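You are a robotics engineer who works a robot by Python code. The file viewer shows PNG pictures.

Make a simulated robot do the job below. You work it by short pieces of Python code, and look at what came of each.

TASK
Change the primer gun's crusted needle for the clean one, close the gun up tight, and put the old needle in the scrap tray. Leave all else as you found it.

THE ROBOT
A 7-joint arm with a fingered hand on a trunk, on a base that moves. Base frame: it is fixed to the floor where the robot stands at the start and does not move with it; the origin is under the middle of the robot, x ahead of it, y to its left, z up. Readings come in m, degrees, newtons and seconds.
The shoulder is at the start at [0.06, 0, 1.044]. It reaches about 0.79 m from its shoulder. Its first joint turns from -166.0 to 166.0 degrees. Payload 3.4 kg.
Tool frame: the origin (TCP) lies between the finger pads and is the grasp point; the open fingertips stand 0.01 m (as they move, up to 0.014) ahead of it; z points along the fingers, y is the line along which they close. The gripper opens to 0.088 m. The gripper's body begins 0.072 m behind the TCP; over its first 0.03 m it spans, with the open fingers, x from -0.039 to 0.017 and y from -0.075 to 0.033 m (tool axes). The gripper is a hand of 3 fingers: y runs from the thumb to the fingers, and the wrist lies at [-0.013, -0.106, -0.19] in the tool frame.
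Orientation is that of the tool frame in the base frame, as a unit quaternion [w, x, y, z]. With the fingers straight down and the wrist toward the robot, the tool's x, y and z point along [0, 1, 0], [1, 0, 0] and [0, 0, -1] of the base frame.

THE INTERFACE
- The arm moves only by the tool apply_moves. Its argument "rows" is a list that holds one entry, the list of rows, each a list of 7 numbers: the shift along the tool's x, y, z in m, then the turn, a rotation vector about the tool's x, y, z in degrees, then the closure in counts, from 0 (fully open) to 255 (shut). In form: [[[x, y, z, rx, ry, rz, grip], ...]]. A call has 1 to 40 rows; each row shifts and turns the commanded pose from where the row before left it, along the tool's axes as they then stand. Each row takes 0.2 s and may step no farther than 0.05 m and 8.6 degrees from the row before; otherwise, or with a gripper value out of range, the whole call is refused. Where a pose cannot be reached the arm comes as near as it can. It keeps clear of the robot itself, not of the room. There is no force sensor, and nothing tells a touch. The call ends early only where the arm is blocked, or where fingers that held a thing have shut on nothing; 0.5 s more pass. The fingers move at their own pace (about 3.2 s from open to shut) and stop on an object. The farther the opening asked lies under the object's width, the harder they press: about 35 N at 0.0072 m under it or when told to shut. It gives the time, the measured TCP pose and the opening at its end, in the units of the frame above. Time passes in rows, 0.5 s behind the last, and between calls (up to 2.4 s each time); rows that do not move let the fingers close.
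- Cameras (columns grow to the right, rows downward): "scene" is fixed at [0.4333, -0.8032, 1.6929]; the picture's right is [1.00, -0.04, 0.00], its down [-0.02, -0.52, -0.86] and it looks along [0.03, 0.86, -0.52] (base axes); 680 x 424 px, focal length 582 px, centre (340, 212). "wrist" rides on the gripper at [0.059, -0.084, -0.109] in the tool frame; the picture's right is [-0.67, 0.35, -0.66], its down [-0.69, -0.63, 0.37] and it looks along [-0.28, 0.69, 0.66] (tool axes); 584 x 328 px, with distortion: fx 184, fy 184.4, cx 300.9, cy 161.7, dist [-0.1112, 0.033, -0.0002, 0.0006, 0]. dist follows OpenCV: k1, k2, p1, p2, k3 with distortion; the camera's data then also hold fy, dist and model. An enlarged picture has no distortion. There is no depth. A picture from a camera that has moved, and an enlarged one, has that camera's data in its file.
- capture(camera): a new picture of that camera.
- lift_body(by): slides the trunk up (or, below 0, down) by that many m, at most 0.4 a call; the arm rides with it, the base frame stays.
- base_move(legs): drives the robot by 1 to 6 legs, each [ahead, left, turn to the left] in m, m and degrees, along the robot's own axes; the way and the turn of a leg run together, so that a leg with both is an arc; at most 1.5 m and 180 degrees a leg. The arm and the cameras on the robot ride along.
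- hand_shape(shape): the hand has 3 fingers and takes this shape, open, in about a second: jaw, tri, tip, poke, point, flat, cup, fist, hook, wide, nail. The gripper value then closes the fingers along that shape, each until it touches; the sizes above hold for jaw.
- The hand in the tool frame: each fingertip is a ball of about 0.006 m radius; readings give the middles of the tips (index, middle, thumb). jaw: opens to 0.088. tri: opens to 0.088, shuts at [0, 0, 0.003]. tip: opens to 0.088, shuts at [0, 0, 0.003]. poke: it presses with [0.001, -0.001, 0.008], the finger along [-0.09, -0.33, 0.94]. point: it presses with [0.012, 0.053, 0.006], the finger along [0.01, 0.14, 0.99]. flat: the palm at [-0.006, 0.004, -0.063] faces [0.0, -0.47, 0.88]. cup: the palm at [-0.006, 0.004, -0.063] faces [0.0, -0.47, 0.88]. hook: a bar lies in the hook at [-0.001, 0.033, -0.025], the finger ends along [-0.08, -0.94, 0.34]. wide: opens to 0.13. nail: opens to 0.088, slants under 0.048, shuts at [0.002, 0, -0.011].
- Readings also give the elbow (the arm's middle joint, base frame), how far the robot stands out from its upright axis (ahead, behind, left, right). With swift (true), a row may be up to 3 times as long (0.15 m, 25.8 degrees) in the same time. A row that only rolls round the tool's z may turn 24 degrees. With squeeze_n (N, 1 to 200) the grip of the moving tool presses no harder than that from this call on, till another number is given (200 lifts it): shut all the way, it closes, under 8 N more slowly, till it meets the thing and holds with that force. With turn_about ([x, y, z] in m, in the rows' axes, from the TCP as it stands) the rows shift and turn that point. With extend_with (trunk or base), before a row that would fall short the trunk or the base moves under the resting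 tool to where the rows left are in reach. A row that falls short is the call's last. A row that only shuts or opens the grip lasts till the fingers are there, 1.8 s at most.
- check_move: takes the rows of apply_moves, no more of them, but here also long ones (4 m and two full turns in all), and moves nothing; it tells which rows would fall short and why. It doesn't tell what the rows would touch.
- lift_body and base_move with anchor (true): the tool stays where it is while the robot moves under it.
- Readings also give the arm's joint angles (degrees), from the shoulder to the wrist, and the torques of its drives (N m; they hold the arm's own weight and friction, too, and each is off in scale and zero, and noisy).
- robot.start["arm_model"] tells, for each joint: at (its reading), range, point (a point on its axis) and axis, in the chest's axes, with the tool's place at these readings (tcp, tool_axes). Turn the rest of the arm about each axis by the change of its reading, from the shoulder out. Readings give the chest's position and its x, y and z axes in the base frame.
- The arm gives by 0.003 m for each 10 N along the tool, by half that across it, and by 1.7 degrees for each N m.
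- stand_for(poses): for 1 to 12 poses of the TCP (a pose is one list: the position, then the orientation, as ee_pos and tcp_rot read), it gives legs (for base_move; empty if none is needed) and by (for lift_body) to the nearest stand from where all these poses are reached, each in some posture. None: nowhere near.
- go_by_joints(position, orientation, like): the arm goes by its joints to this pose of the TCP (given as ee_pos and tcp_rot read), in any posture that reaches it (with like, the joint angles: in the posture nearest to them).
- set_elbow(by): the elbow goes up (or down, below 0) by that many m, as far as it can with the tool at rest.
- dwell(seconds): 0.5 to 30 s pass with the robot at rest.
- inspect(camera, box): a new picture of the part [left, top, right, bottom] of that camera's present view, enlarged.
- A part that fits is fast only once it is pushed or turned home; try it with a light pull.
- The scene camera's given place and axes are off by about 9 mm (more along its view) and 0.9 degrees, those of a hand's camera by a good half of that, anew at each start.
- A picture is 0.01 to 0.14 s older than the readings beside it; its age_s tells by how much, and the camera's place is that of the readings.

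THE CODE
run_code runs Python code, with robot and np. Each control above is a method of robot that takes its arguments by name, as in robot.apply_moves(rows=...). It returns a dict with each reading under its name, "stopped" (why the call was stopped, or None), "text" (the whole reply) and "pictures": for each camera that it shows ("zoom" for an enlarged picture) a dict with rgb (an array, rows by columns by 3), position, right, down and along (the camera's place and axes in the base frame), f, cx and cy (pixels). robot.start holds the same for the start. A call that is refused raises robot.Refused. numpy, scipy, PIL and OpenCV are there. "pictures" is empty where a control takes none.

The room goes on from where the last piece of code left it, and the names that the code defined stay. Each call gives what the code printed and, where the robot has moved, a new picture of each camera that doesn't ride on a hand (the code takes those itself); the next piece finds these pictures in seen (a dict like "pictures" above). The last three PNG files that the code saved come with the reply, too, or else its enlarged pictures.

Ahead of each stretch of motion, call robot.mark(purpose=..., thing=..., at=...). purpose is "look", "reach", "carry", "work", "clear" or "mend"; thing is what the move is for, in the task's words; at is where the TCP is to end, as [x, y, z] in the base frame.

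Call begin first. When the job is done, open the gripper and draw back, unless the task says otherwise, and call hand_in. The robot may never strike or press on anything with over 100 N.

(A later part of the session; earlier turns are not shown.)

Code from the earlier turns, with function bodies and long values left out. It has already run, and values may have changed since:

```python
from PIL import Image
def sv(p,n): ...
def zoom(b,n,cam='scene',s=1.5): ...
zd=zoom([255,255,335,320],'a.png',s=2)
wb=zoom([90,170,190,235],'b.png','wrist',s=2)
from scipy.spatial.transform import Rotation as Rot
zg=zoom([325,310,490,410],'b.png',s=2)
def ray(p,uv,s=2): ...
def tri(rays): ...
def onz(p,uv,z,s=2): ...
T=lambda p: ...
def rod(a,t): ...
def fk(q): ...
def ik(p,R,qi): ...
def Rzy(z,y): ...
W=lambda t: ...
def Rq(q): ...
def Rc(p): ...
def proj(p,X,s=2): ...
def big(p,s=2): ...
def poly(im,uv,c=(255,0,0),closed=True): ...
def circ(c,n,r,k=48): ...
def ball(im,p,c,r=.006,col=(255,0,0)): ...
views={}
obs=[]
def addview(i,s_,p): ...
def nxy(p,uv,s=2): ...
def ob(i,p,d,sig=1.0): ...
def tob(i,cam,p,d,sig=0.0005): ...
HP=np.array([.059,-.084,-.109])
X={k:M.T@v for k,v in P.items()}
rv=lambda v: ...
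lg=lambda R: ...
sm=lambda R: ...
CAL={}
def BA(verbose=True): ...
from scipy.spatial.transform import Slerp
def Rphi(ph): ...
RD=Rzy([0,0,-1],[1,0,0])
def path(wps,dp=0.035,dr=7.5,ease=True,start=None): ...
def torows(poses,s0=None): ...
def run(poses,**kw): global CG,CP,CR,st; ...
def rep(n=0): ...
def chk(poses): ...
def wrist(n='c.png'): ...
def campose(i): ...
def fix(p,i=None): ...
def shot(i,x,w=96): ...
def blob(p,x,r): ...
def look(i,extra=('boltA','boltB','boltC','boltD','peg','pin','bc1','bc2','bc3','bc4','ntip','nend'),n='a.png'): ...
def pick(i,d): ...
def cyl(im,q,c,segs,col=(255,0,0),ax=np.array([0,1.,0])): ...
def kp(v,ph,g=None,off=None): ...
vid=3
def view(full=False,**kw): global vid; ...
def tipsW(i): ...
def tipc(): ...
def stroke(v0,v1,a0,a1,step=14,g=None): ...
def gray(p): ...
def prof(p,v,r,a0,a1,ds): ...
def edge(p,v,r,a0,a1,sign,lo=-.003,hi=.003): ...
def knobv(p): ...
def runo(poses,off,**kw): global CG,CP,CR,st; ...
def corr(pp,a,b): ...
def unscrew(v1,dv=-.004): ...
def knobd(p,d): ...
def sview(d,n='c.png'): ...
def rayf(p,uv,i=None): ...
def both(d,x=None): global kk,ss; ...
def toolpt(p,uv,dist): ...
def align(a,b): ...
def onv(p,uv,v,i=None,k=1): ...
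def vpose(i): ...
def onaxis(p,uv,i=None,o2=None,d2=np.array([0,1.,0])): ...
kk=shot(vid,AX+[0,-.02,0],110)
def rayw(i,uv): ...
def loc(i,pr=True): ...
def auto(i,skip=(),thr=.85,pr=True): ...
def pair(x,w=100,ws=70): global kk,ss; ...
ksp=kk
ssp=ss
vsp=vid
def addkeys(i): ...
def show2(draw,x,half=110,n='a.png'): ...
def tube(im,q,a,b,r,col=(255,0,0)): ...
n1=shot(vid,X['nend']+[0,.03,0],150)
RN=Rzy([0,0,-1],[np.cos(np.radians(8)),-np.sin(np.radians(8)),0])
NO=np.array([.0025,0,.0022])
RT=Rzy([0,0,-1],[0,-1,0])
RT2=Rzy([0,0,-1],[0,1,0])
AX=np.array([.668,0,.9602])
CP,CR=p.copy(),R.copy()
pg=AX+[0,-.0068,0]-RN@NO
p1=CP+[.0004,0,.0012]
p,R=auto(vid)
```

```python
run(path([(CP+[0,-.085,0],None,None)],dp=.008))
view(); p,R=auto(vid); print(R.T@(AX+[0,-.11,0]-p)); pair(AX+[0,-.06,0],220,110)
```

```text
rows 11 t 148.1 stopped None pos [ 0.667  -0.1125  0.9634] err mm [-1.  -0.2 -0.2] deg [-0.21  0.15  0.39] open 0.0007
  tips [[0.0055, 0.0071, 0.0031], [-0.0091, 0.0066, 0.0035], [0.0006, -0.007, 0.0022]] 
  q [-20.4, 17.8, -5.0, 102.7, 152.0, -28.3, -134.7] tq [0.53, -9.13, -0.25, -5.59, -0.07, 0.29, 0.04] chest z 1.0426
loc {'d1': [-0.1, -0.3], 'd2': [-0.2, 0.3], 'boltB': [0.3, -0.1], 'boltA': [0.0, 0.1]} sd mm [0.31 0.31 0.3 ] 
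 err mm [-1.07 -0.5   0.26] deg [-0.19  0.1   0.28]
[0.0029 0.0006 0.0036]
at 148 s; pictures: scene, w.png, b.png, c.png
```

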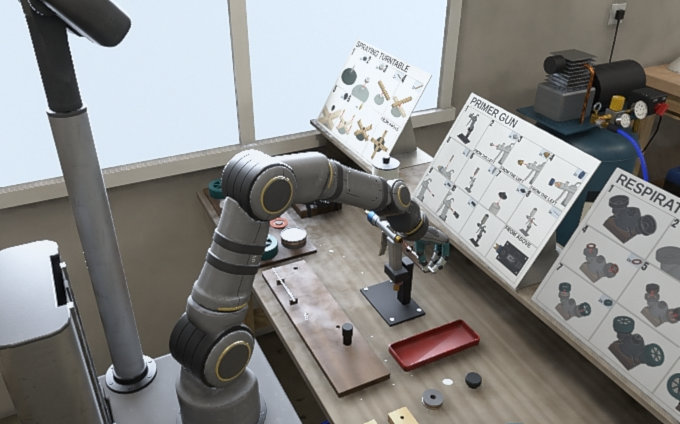

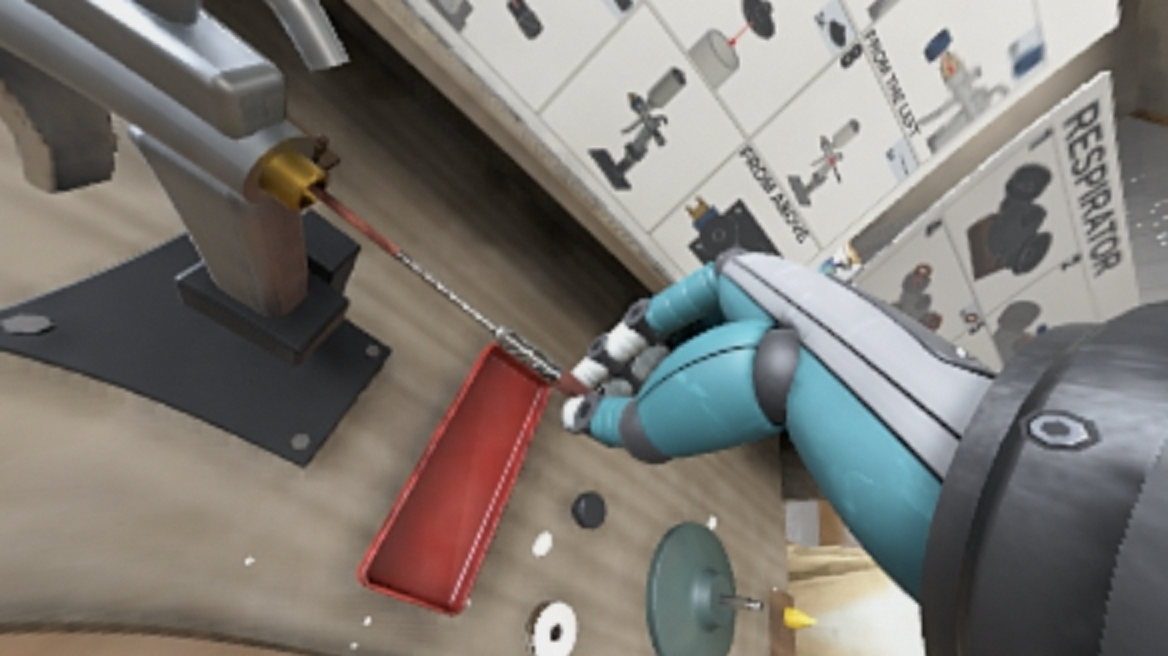

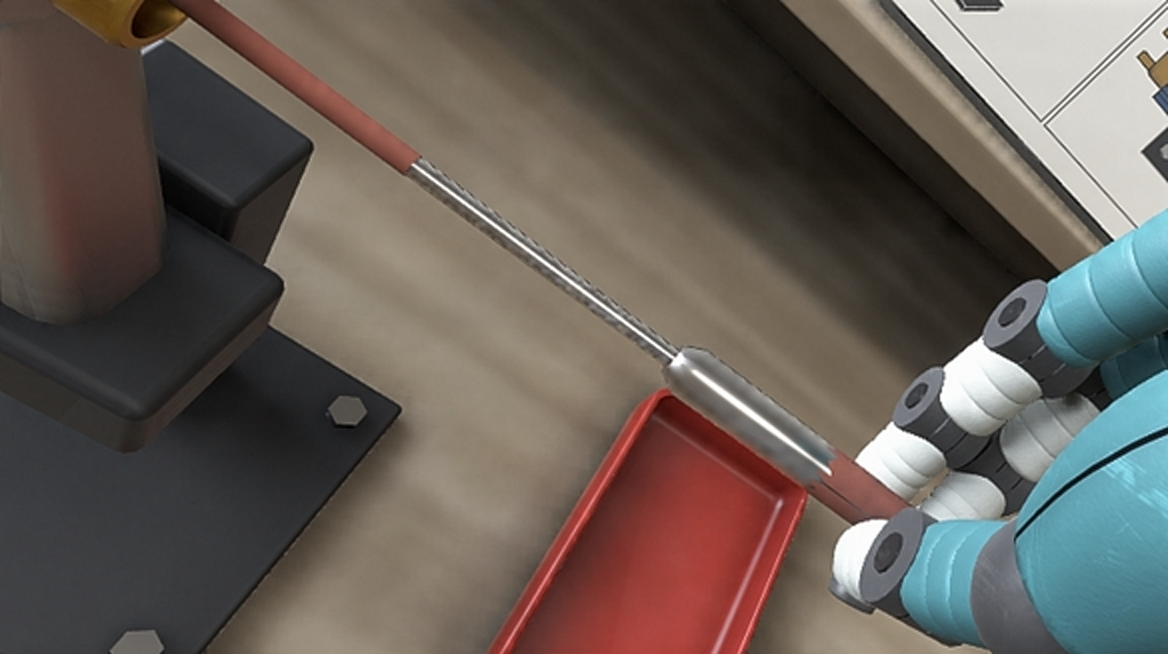

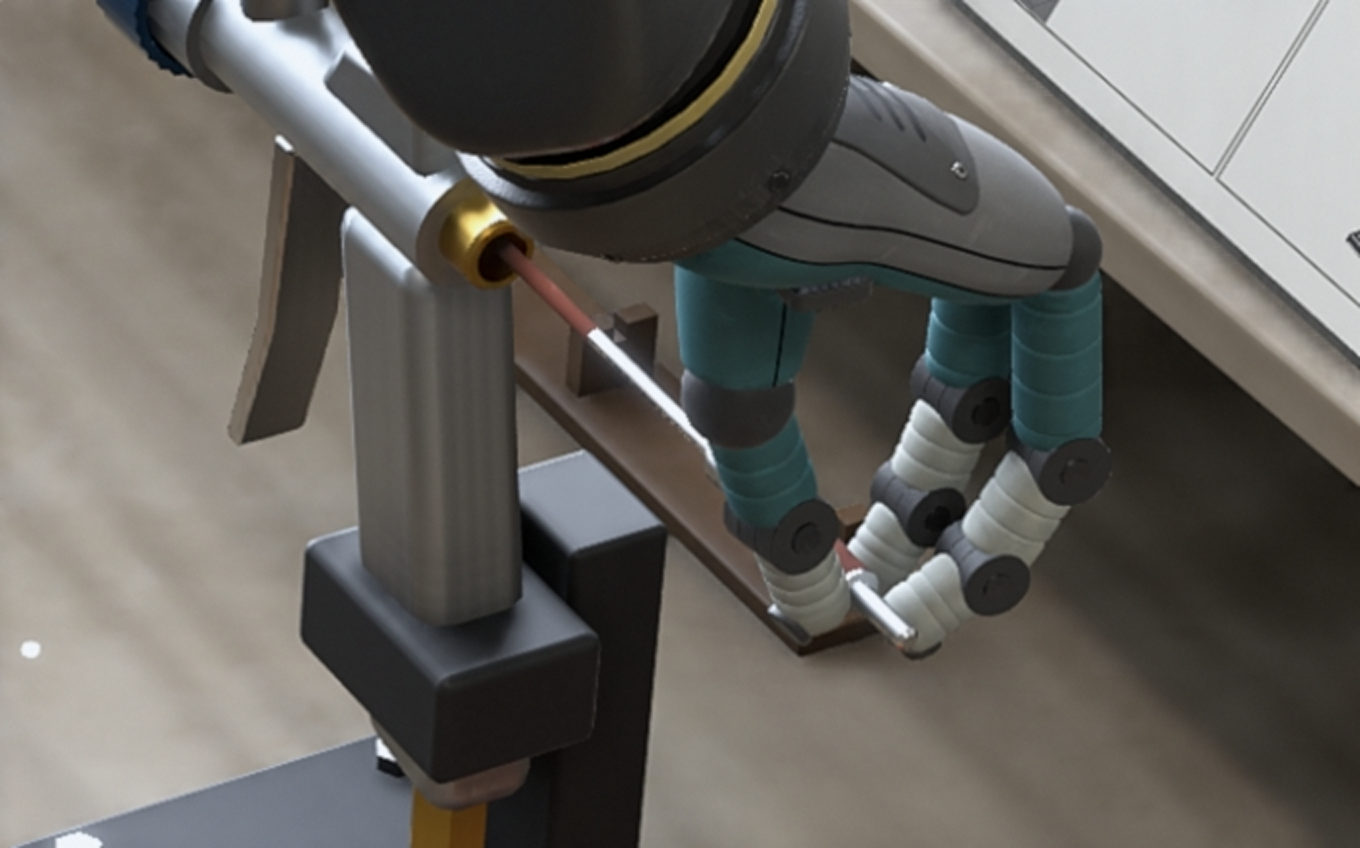

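```python
run(path([(CP+[0,-.035,0],None,None)],dp=.008))
view(); p,R=auto(vid); pair(AX+[0,-.06,0],300,110)
kb=shot(vid,AX+[0,-.005,0],130); Image.fromarray(big(kb)).save('a.png'); sbore=shot('S',AX+[0,-.005,0],70)
```

```text
rows 5 t 149.6 stopped None pos [ 0.6679 -0.1485  0.9624] err mm [-0.2 -1.2 -1.2] deg [-0.37  0.19  0.23] open 0.0003
  tips [[0.0048, 0.0085, 0.0031], [-0.0102, 0.0056, 0.0027], [0.0003, -0.0073, 0.0029]] 
  q [-6.8, 16.2, 4.7, 105.0, 150.3, -26.7, -138.1] tq [0.48, -8.14, 0.31, -5.46, -0.15, 0.46, 0.09] chest z 1.0433
loc {'d1': [0.3, 0.6], 'd2': [-0.7, -0.1], 'boltB': [0.3, -0.0], 'boltC': [0.0, -0.9]} sd mm [0.31 0.31 0.37] 
 err mm [-0.52 -1.24  0.04] deg [-0.25  0.18  0.22]
at 150 s; pictures: scene, b.png, c.png, a.png
```

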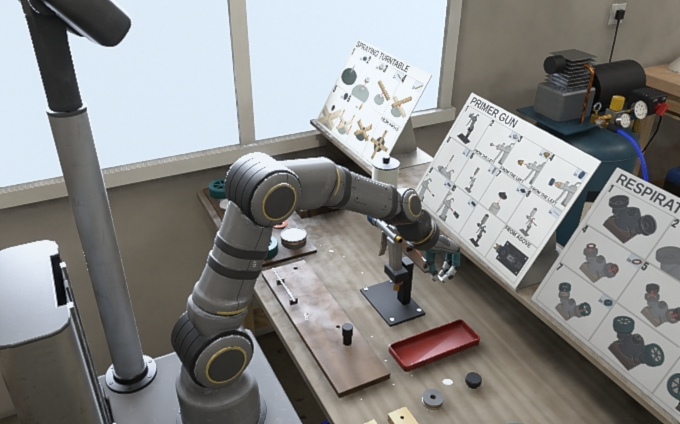

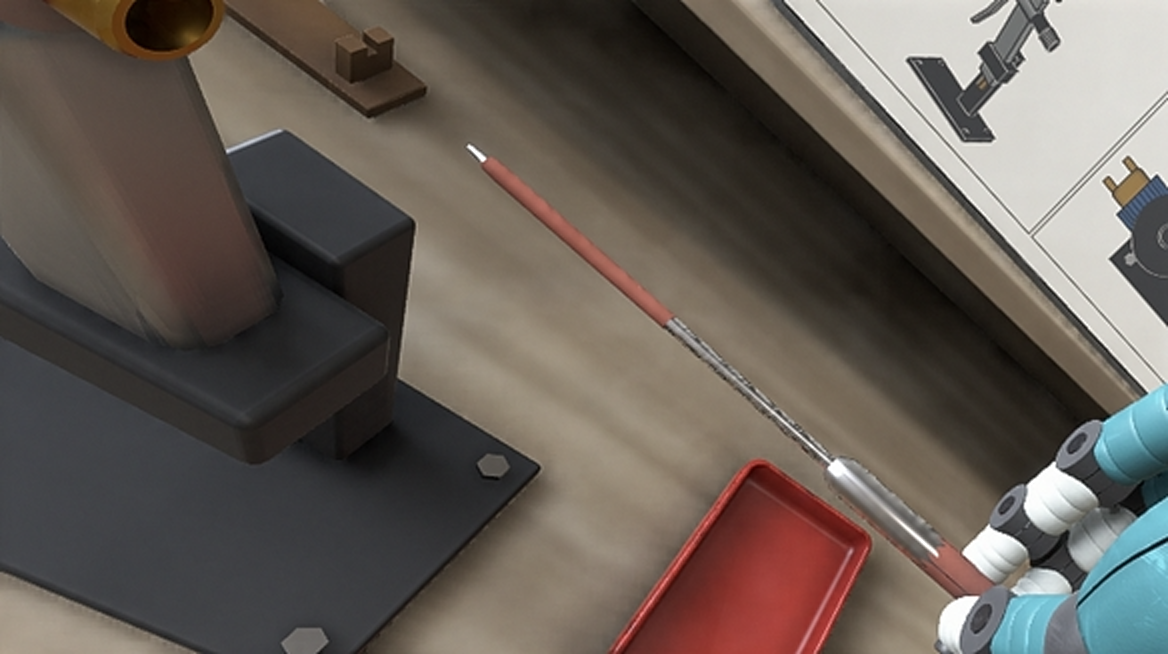

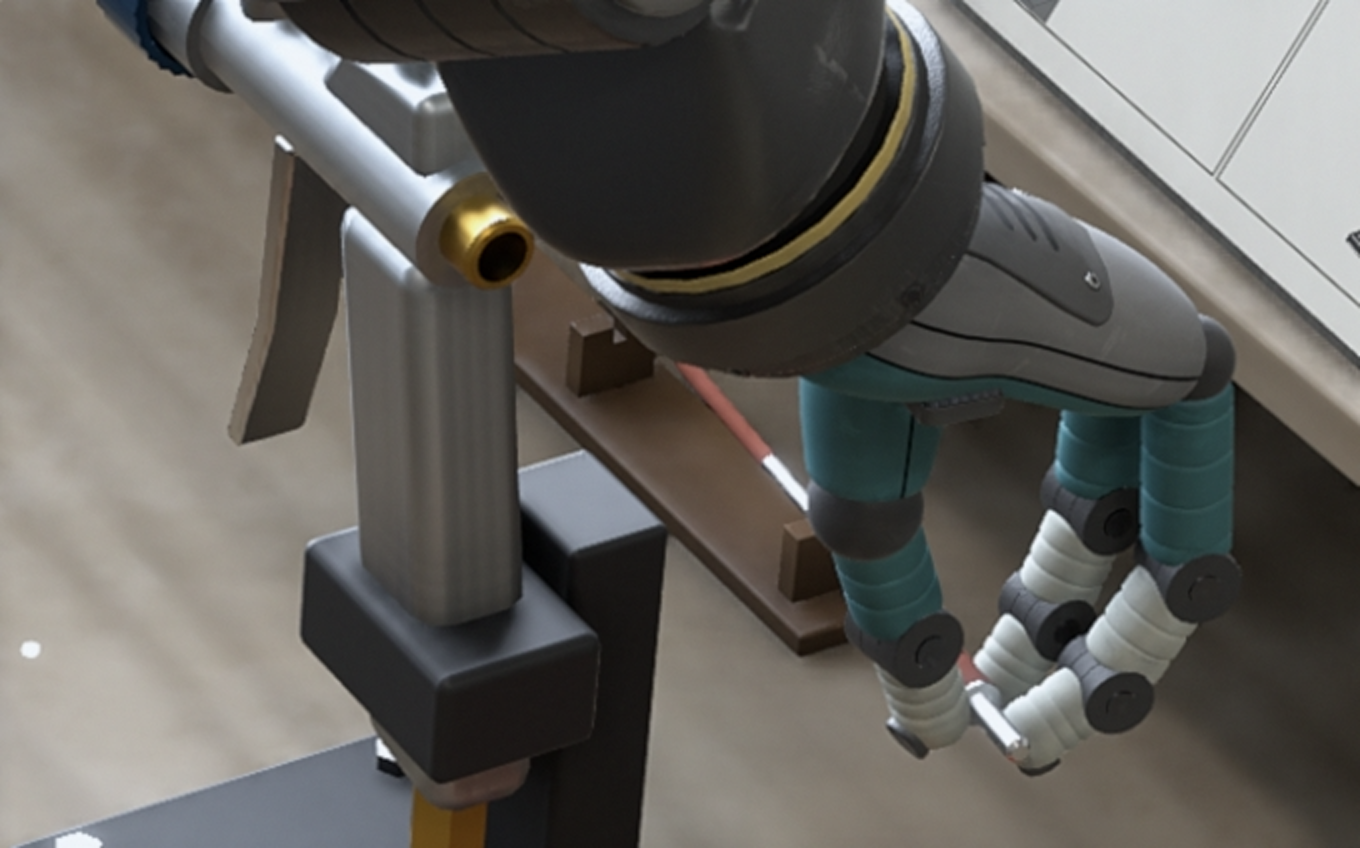

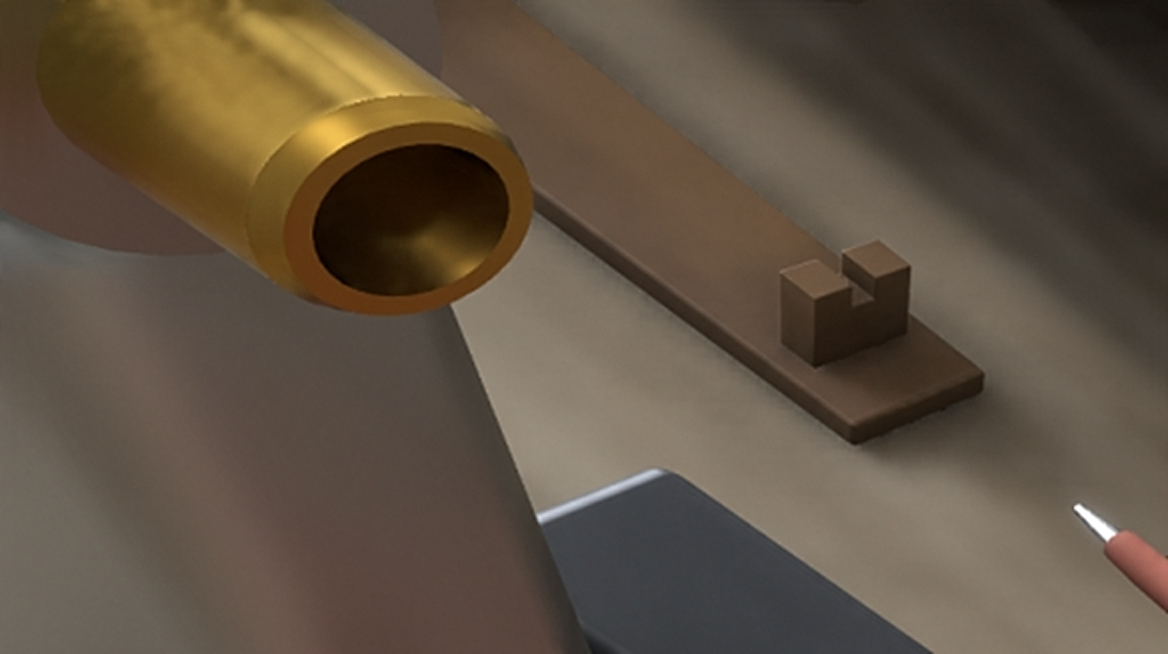

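```python
ob(vid,kb,{'boss':(412,219)},2); ob('S',ss,{'boss':(503,256)},2); ob(vid,kk,{'boltC':(492,466)}); vb=vid
p,R=loc(vid)
mid,r1=tri([rayf(ss,(767,457)),rayf(kk,(670,321))]); gp=p+R@np.array([.003,0,.003]); a=(mid-gp)/np.linalg.norm(mid-gp); print(mid,r1,a,R.T@a)
tip,r2=onaxis(kk,(468,146),None,gp,a); print(tip,r2,np.linalg.norm(tip-gp))
tc=np.array([onv(zg,uv,.781,'S',2) for uv in [(530,295),(668,478),(1280,238),(1118,85)]]); print(tc,tc.mean(0))
print(tri([rayf(zg,(1118,87),'S'),rayf(kk,(758,461))]),tri([rayf(zg,(1278,238),'S'),rayf(kk,(871,541))]),X['d2'])
Na=R.T@a
```

```text
loc {'d1': [0.0, 0.6], 'd2': [-0.3, 0.1], 'boltB': [-0.1, -0.4], 'boltC': [0.9, -0.5], 'boss': [0.3, 0.8]} sd mm [0.24 0.26 0.23] 
 err mm [-0.44 -1.71 -0.46] deg [-0.13  0.21  0.2 ]
[ 0.6826 -0.0649  0.9532] [np.float64(6.179371935675229e-05), np.float64(6.179371935675211e-05)] [ 0.1768  0.9807 -0.0838] [0.9958 0.0425 0.0809]
[ 0.6901 -0.0221  0.9493] 0.0007194054068495002 0.12632786595064713
[[ 0.5814 -0.1129  0.781 ]
 [ 0.5791 -0.1852  0.781 ]
 [ 0.7755 -0.1838  0.781 ]
 [ 0.7736 -0.1139  0.781 ]] [ 0.6774 -0.1489  0.781 ]
(array([ 0.7739, -0.1139,  0.7802]), [np.float64(0.00018711676766629566), np.float64(0.00018711676766613384)]) (array([ 0.7744, -0.1834,  0.7805]), [np.float64(0.0007474566802733375), np.float64(0.0007474566802736523)]) [ 0.5607 -0.134   0.7603]
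at 150 s; pictures: none, as the robot has not moved
```

```python
CP,CR=p.copy(),R.copy()
RT=rv([np.radians(20),0,0])@Rzy([0,0,-1],[0,-1,0]); RT=align(RT@Na,np.array([1,0,-.03])/np.hypot(1,.03))@RT
gO=np.array([.003,0,.003]); tp=np.array([.624,-.144,.7745])-RT@gO
print('wrist',tp+RT@np.array([-.013,-.106,-.19]),'cam',tp+RT@HP)
pp=path([(tp+[0,-.005,.06],RT,None)],dp=.025,dr=6.5); pp+=path([(tp,RT,None)],dp=.012,start=pp[-1]); chk(pp)
robot.mark(purpose='carry',thing="old needle (to the scrap tray)",at=W(tp).tolist())
run(pp); view(); pair(np.array([.66,-.145,.77]),260,130)
```

```text
wrist [ 0.5944 -0.1108  0.9907] cam [ 0.6713 -0.1028  0.9116]
every row is in reach
fingertips at the last pose, as now bent (base frame): [[0.632, 0.123, 0.772], [0.618, 0.119, 0.772], [0.623, 0.134, 0.777]]
rows 20 t 154.0 stopped None pos [ 0.6218 -0.1463  0.7784] err mm [ 1.  -1.3  1.3] deg [-0.22  0.01  0.26] open 0.0003
  tips [[0.0048, 0.0085, 0.0031], [-0.0087, 0.0057, 0.004], [-0.0002, -0.0073, 0.0029]] 
  q [-4.9, 44.5, 12.2, 96.4, 143.2, -46.8, -49.0] tq [-0.26, -10.37, 0.46, -4.83, -0.24, 0.04, 0.05] chest z 1.0432
at 154 s; pictures: scene, w.png, b.png, c.png
```

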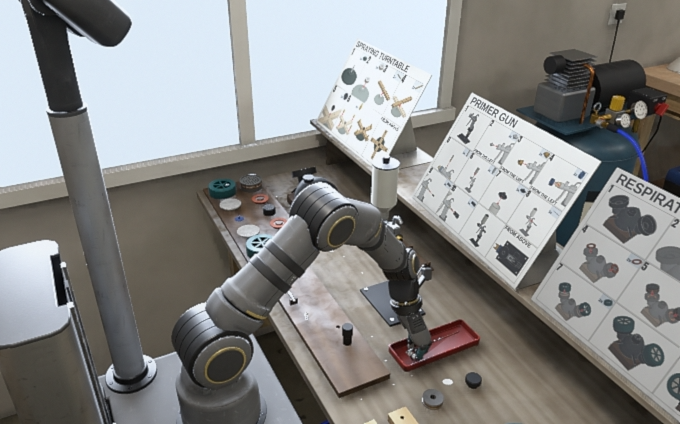

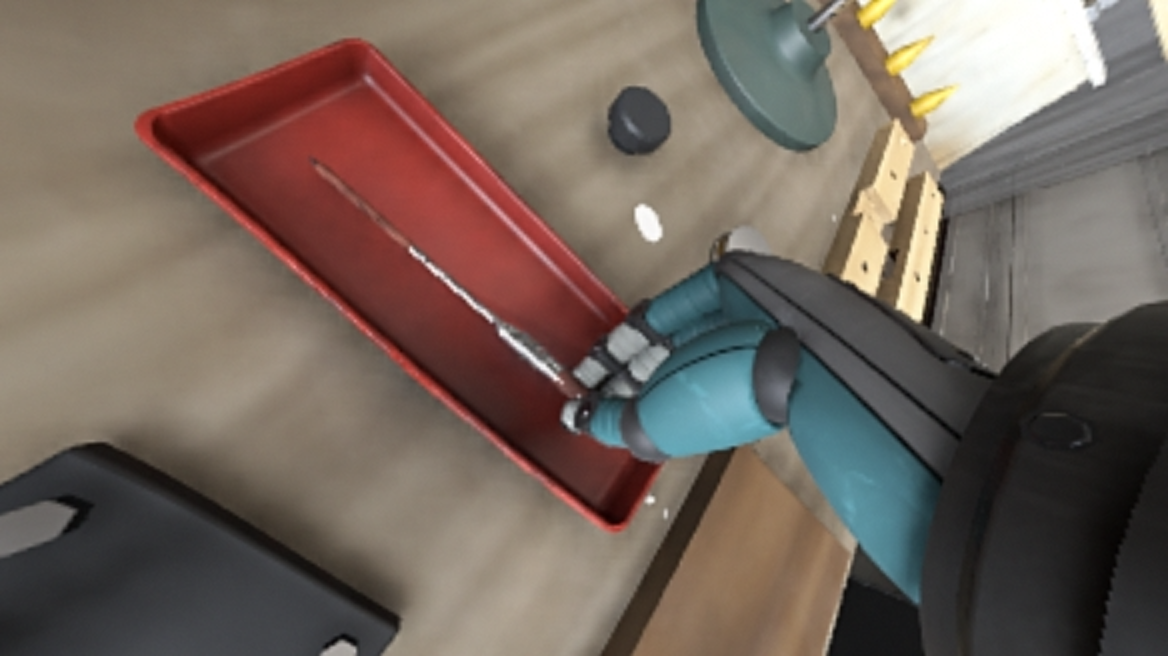

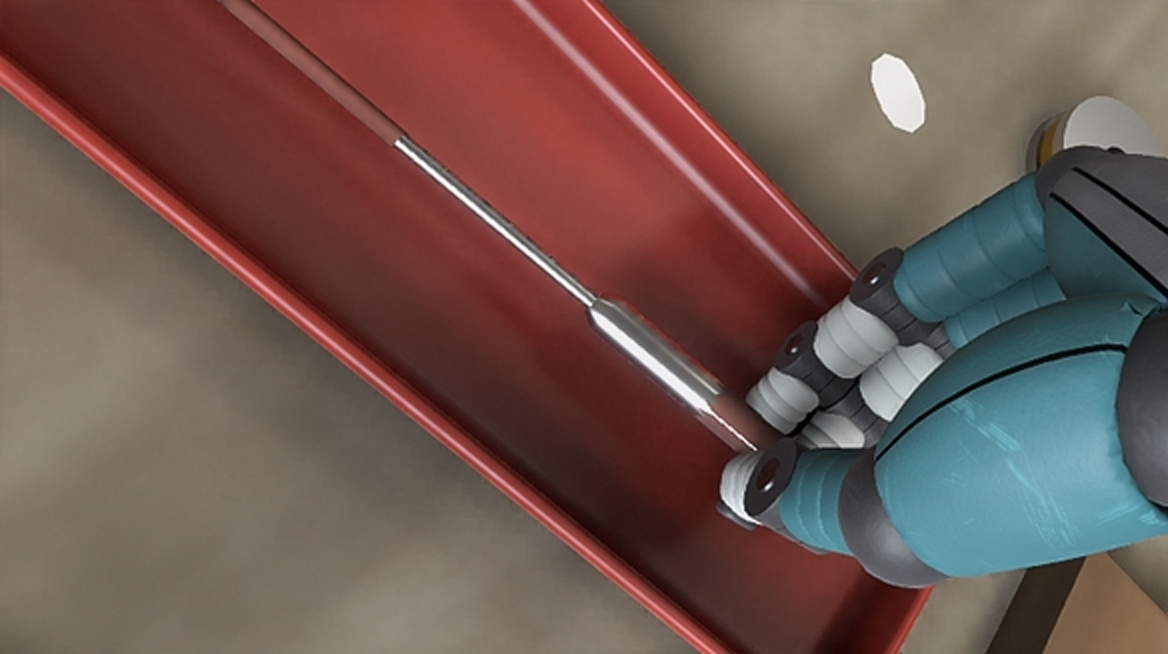

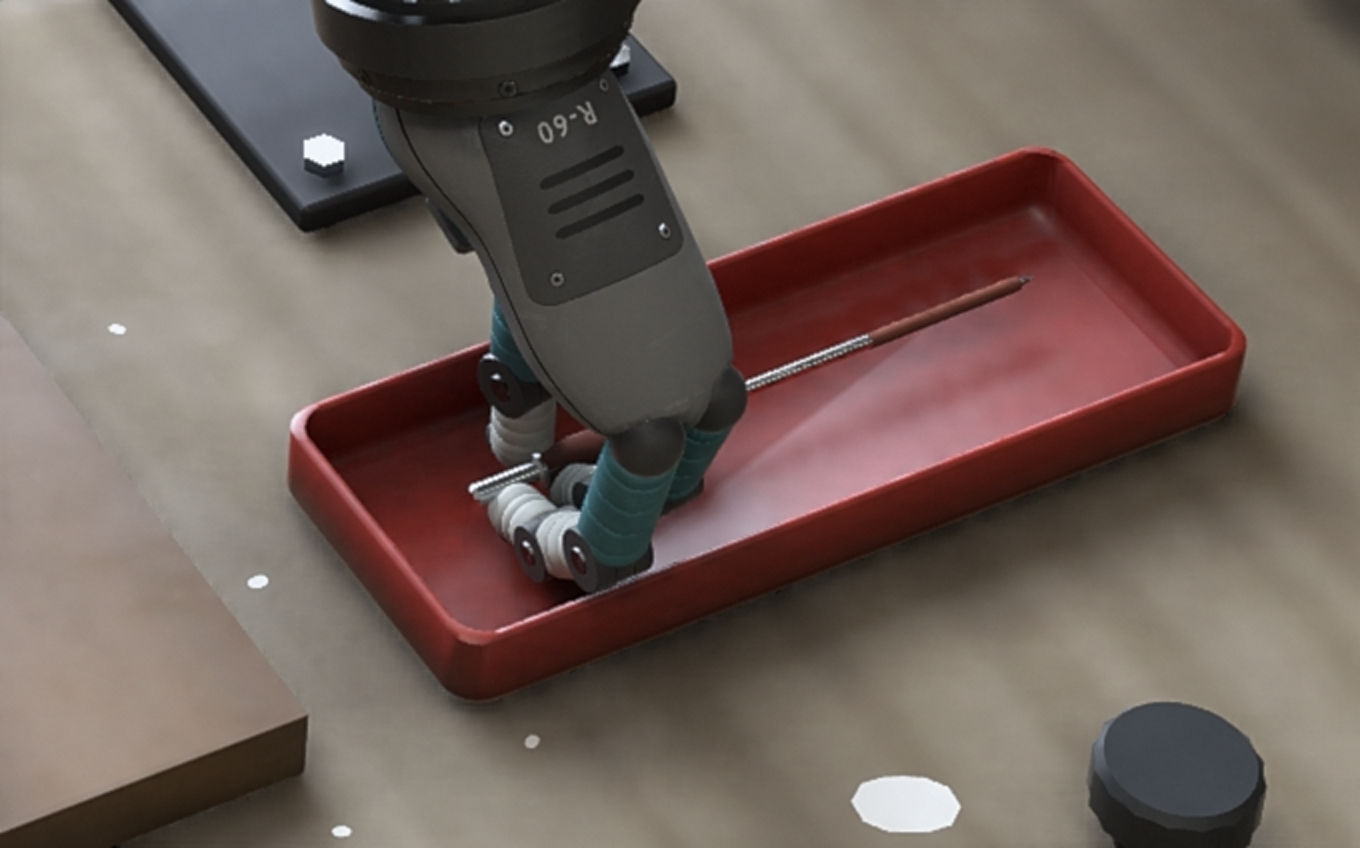

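```python
robot.mark(purpose='clear',thing="old needle",at=W(CP+[0,0,.06]).tolist())
p1=CP+[0,.002,-.0025]
run([(p1,CR,255),(p1,CR,255),(p1,CR,203),(p1+[0,0,.006],CR,203),(p1+[0,0,.025],CR,203),(p1+[0,0,.06],CR,203)])
Image.fromarray(big(shot('S',np.array([.66,-.145,.77]),130))).save('a.png'); Image.fromarray(big(n1)).save('b.png'); Image.fromarray(big(zd)).save('c.png')
for n,uv in [('collar front',(670,455)),('collar rear',(855,480)),('rest',(882,484)),('rest1',(522,432))]: print(n,onaxis(wb,uv,0,X['nend'],(X['ntip']-X['nend'])/.1472))
```

```text
rows 6 t 156.7 stopped None pos [ 0.6206 -0.1424  0.8358] err mm [-0.3  0.7  1.2] deg [-0.22  0.01  0.26] open 0.0188
  tips [[0.005, 0.0165, 0.0036], [-0.0084, 0.0151, 0.0023], [-0.0002, -0.0149, 0.0028]] 
  q [-2.5, 36.6, 15.6, 97.5, 146.0, -53.4, -52.5] tq [0.52, -10.19, 0.87, -5.07, -0.05, -0.16, 0.0] chest z 1.0431
collar front (array([0.4479, 0.1641, 0.7899]), np.float64(0.0007458009390377048))
collar rear (array([0.4481, 0.119 , 0.7897]), np.float64(3.163945734388791e-05))
rest (array([0.4481, 0.112 , 0.7897]), np.float64(1.7478091419401266e-05))
rest1 (array([0.448 , 0.1973, 0.7901]), np.float64(0.0005170047335249792))
at 157 s; pictures: scene, a.png, b.png, c.png
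```

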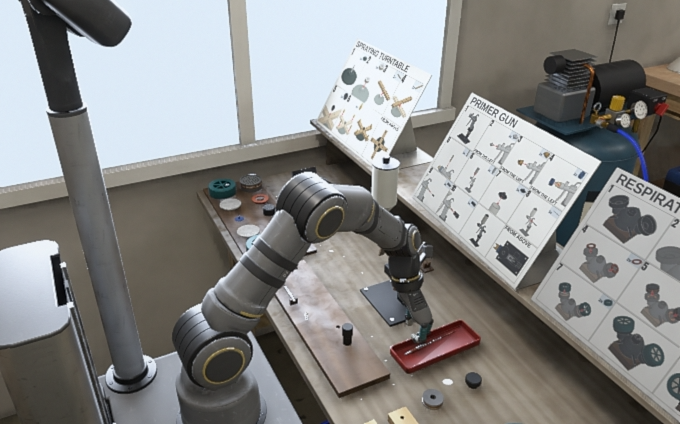

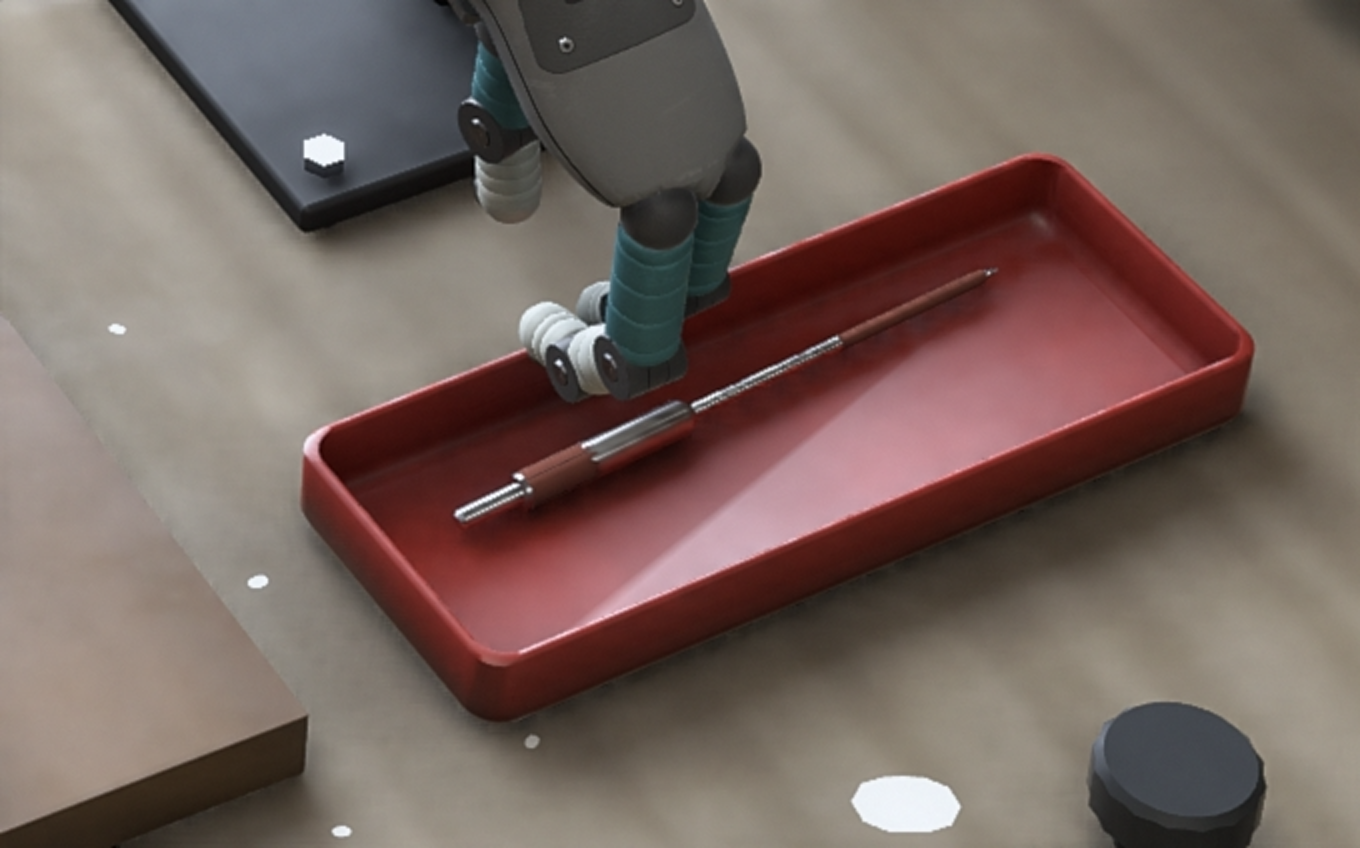

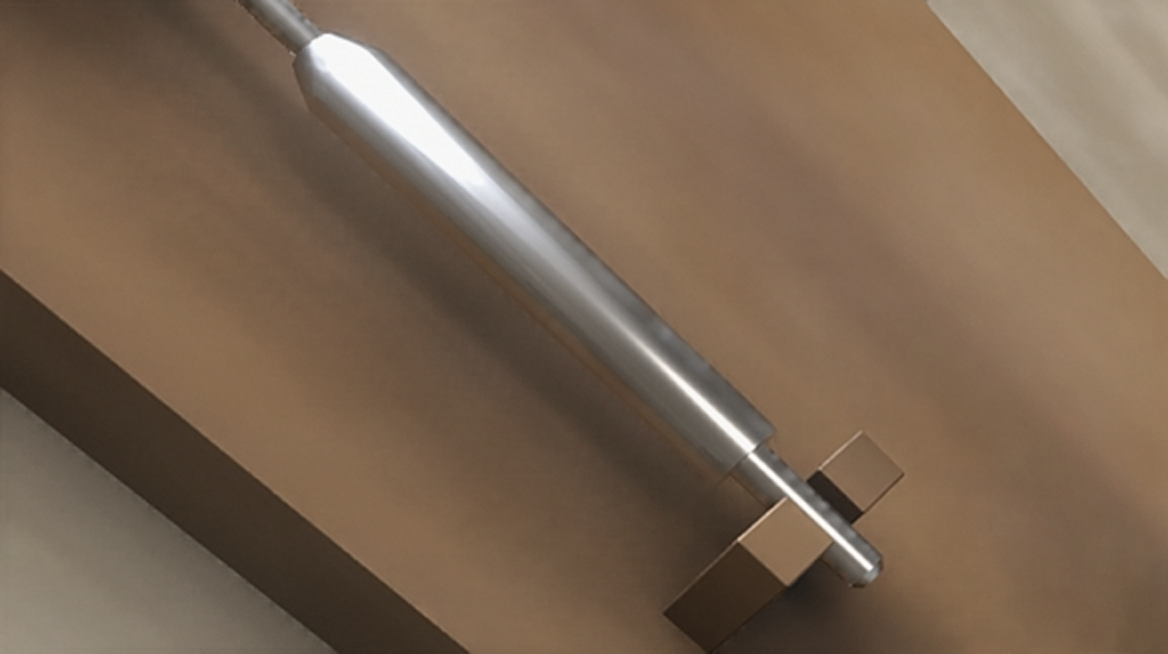

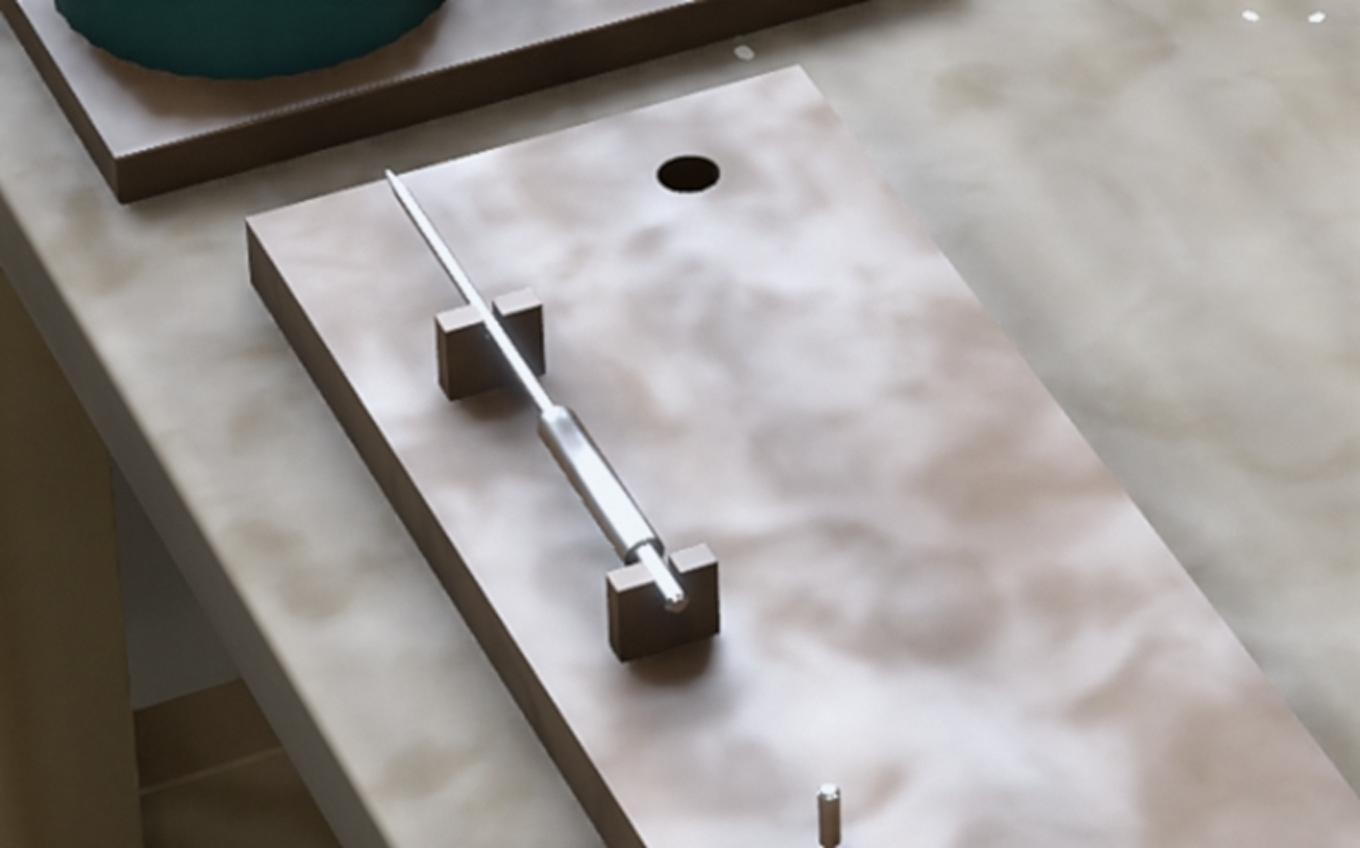

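```python
NG=np.array([.4481,.133,.7898]); gO=np.array([0,0,.0028]); tp=NG-RD@gO
robot.mark(purpose='reach',thing="clean needle",at=W(tp).tolist())
pp=path([([.56,-.11,.89],Slerp([0,1],Rot.from_matrix([CR,RD]))(.45).as_matrix(),None),([.47,.04,.88],RD,198),(tp+[0,0,.045],RD,198),(tp+[0,0,.016],RD,198)],dp=.028); chk(pp)
run(pp); view(True,extra=('boltA','boltB','boltD','bc1','bc2','ntip','nend')); pair(NG+[0,0,.005],130,80)
```

```text
every row is in reach
fingertips at the last pose, as now bent (base frame): [[0.365, 0.319, 0.804], [0.369, 0.306, 0.805], [0.338, 0.302, 0.806]]
rows 17 t 160.6 stopped None pos [0.4486 0.1341 0.8073] err mm [ 0.5  1.1 -1.3] deg [-0.17 -0.38 -0.1 ] open 0.0192
  tips [[0.005, 0.0151, 0.0049], [-0.0087, 0.016, 0.003], [-0.0003, -0.0164, 0.002]] 
  q [-39.0, 39.4, 29.1, 110.8, 97.2, -49.9, -52.8] tq [-0.16, -9.15, 1.41, -3.67, -0.32, -0.17, 0.09] chest z 1.0423
at 161 s; pictures: scene, a.png, b.png, c.png
```

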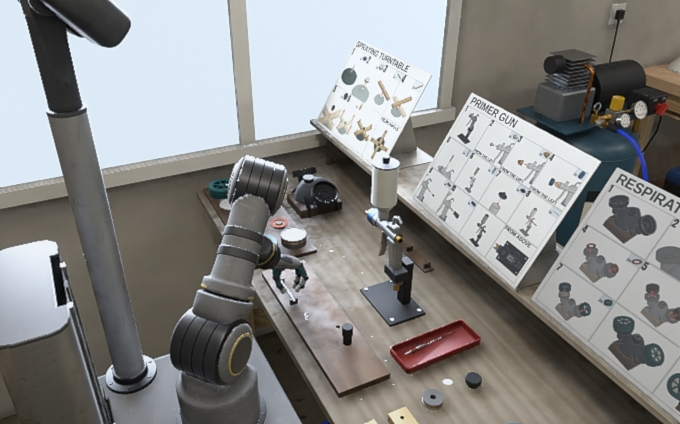

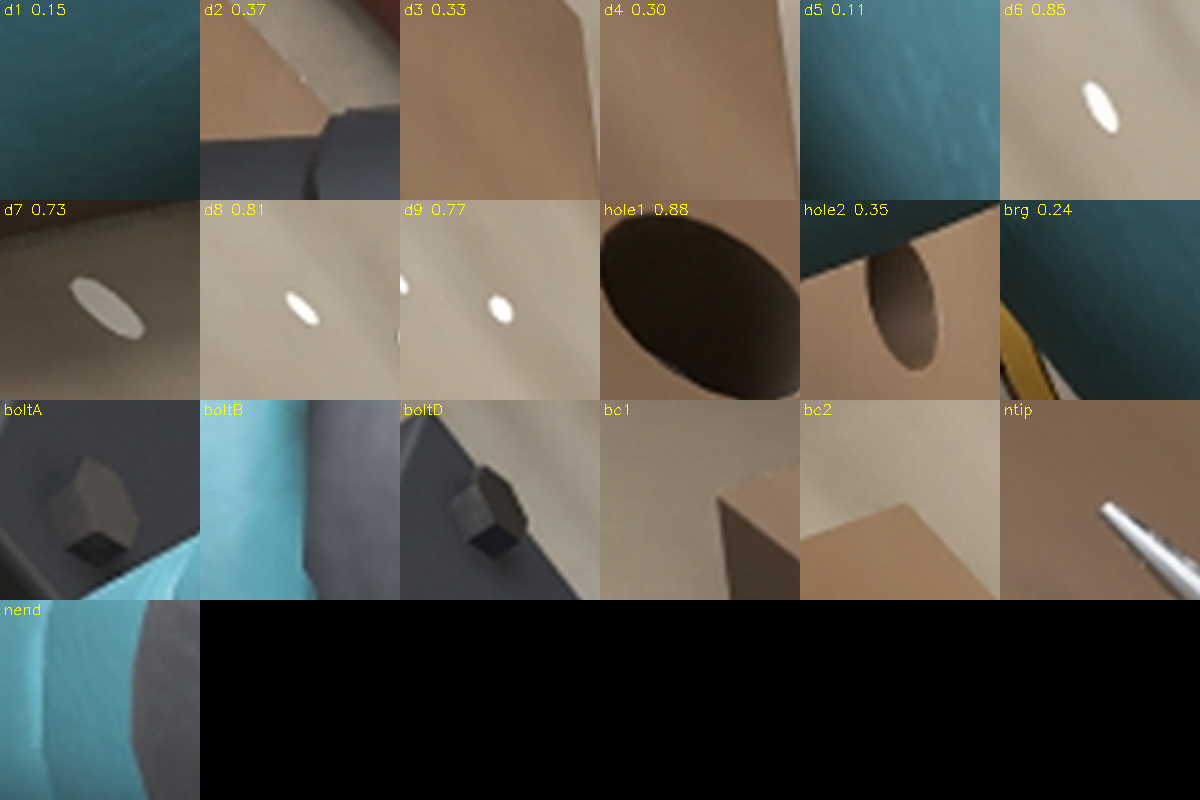

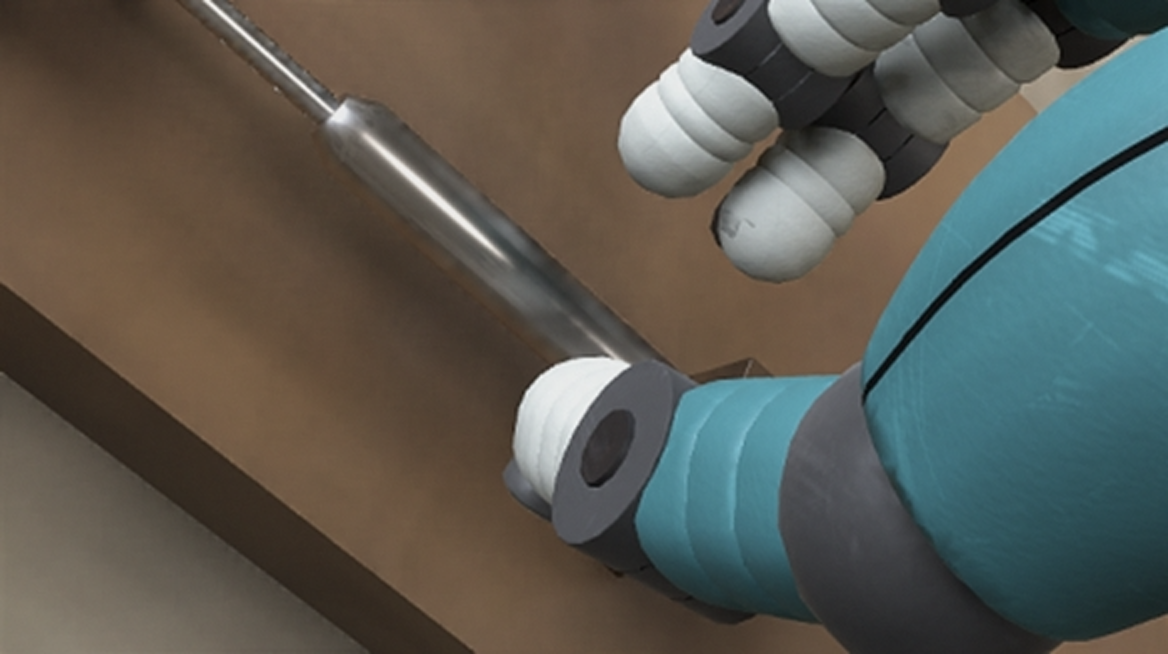

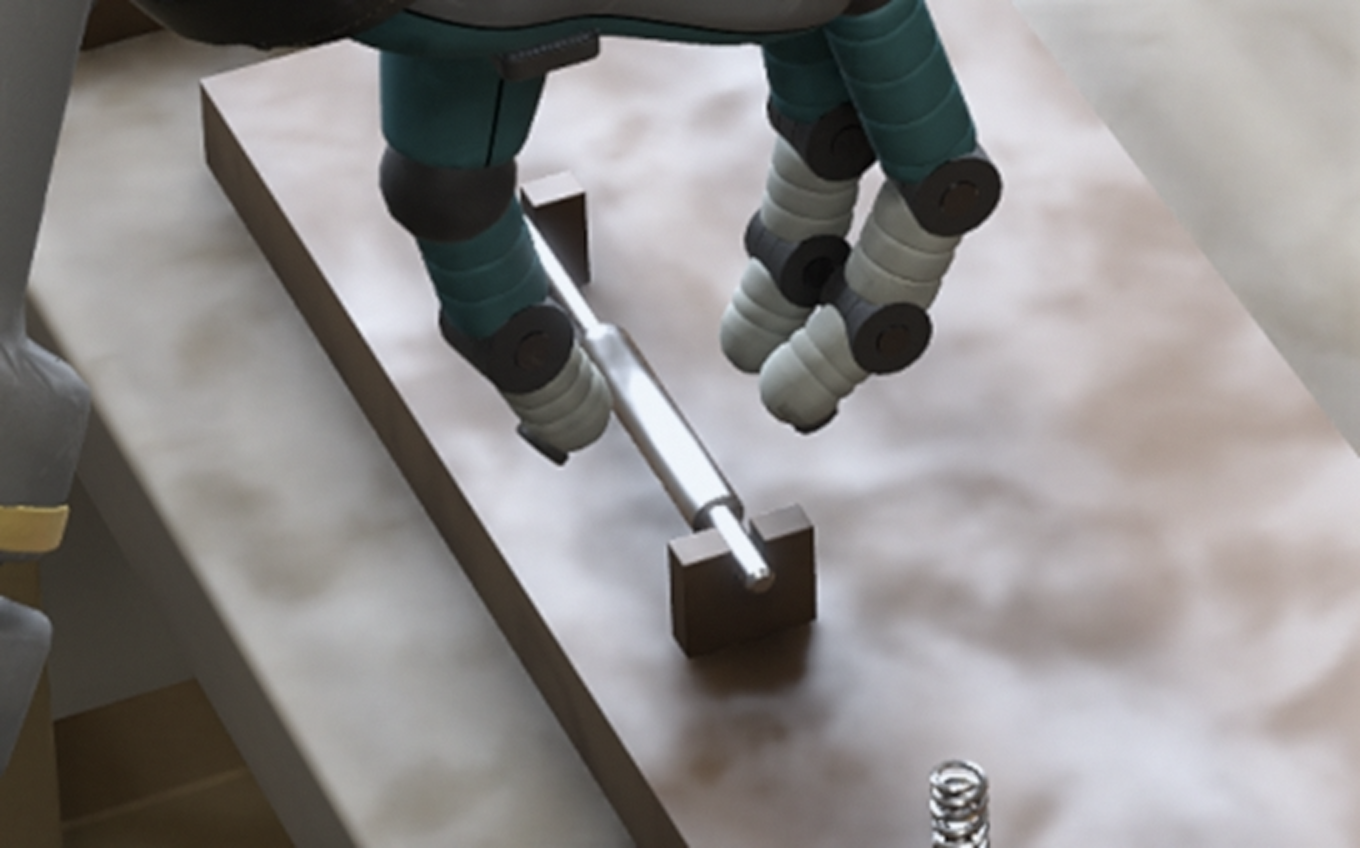

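```python
obs[:]=[o for o in obs if not(o[0]==vid and o[1]=='hole1')]
pick(vid,{'d6':(1101,107),'d7':(107,308),'d8':(302,309),'d9':(501,309),'hole1':(710,308),'bc1':(716,496),'bc2':(905,503),'ntip':(1104,506)}); addkeys(vid); p,R=loc(vid)
CP,CR=p.copy(),R.copy()
run(path([(tp,RD,208)],dp=.004)); view(); p,R=auto(vid,skip=('pin','brg')); print(R.T@(NG-p)); pair(NG,130,80)
```

```text
loc {'d6': [0.2, 0.6], 'd7': [-0.3, -0.3], 'd8': [0.0, -0.8], 'd9': [0.8, -0.1], 'hole1': [-2.7, -1.8], 'bc1': [-0.5, 1.9], 'bc2': [-0.1, 1.3], 'ntip': [2.4, -1.2]} sd mm [0.12 0.17 0.32] 
 err mm [ 0.01  0.77 -0.8 ] deg [-0.1  -0.44  0.  ]
rows 4 t 162.0 stopped None pos [0.4491 0.1328 0.7917] err mm [ 1.  -0.2 -0.9] deg [ 0.19  0.12 -0.2 ] open 0.0141
  tips [[0.005, 0.0127, 0.0033], [-0.0093, 0.0144, 0.003], [-0.0005, -0.0138, 0.0037]] 
  q [-39.5, 41.7, 28.0, 110.5, 94.9, -48.9, -50.4] tq [0.03, -9.22, 1.61, -4.04, -0.28, -0.25, 0.07] chest z 1.0422
loc {'d7': [-0.0, 0.1], 'hole1': [0.3, 0.2], 'bc1': [-0.2, -0.0], 'bc2': [0.6, 1.0], 'd6': [-0.3, -0.4], 'd8': [-0.3, -0.7], 'd9': [-0.1, -0.8]} sd mm [0.1  0.15 0.28] 
 err mm [ 0.3  -0.55 -0.47] deg [ 0.2   0.07 -0.07]
[ 0.0005 -0.0003  0.0023]
at 162 s; pictures: scene, w.png, b.png, c.png
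```

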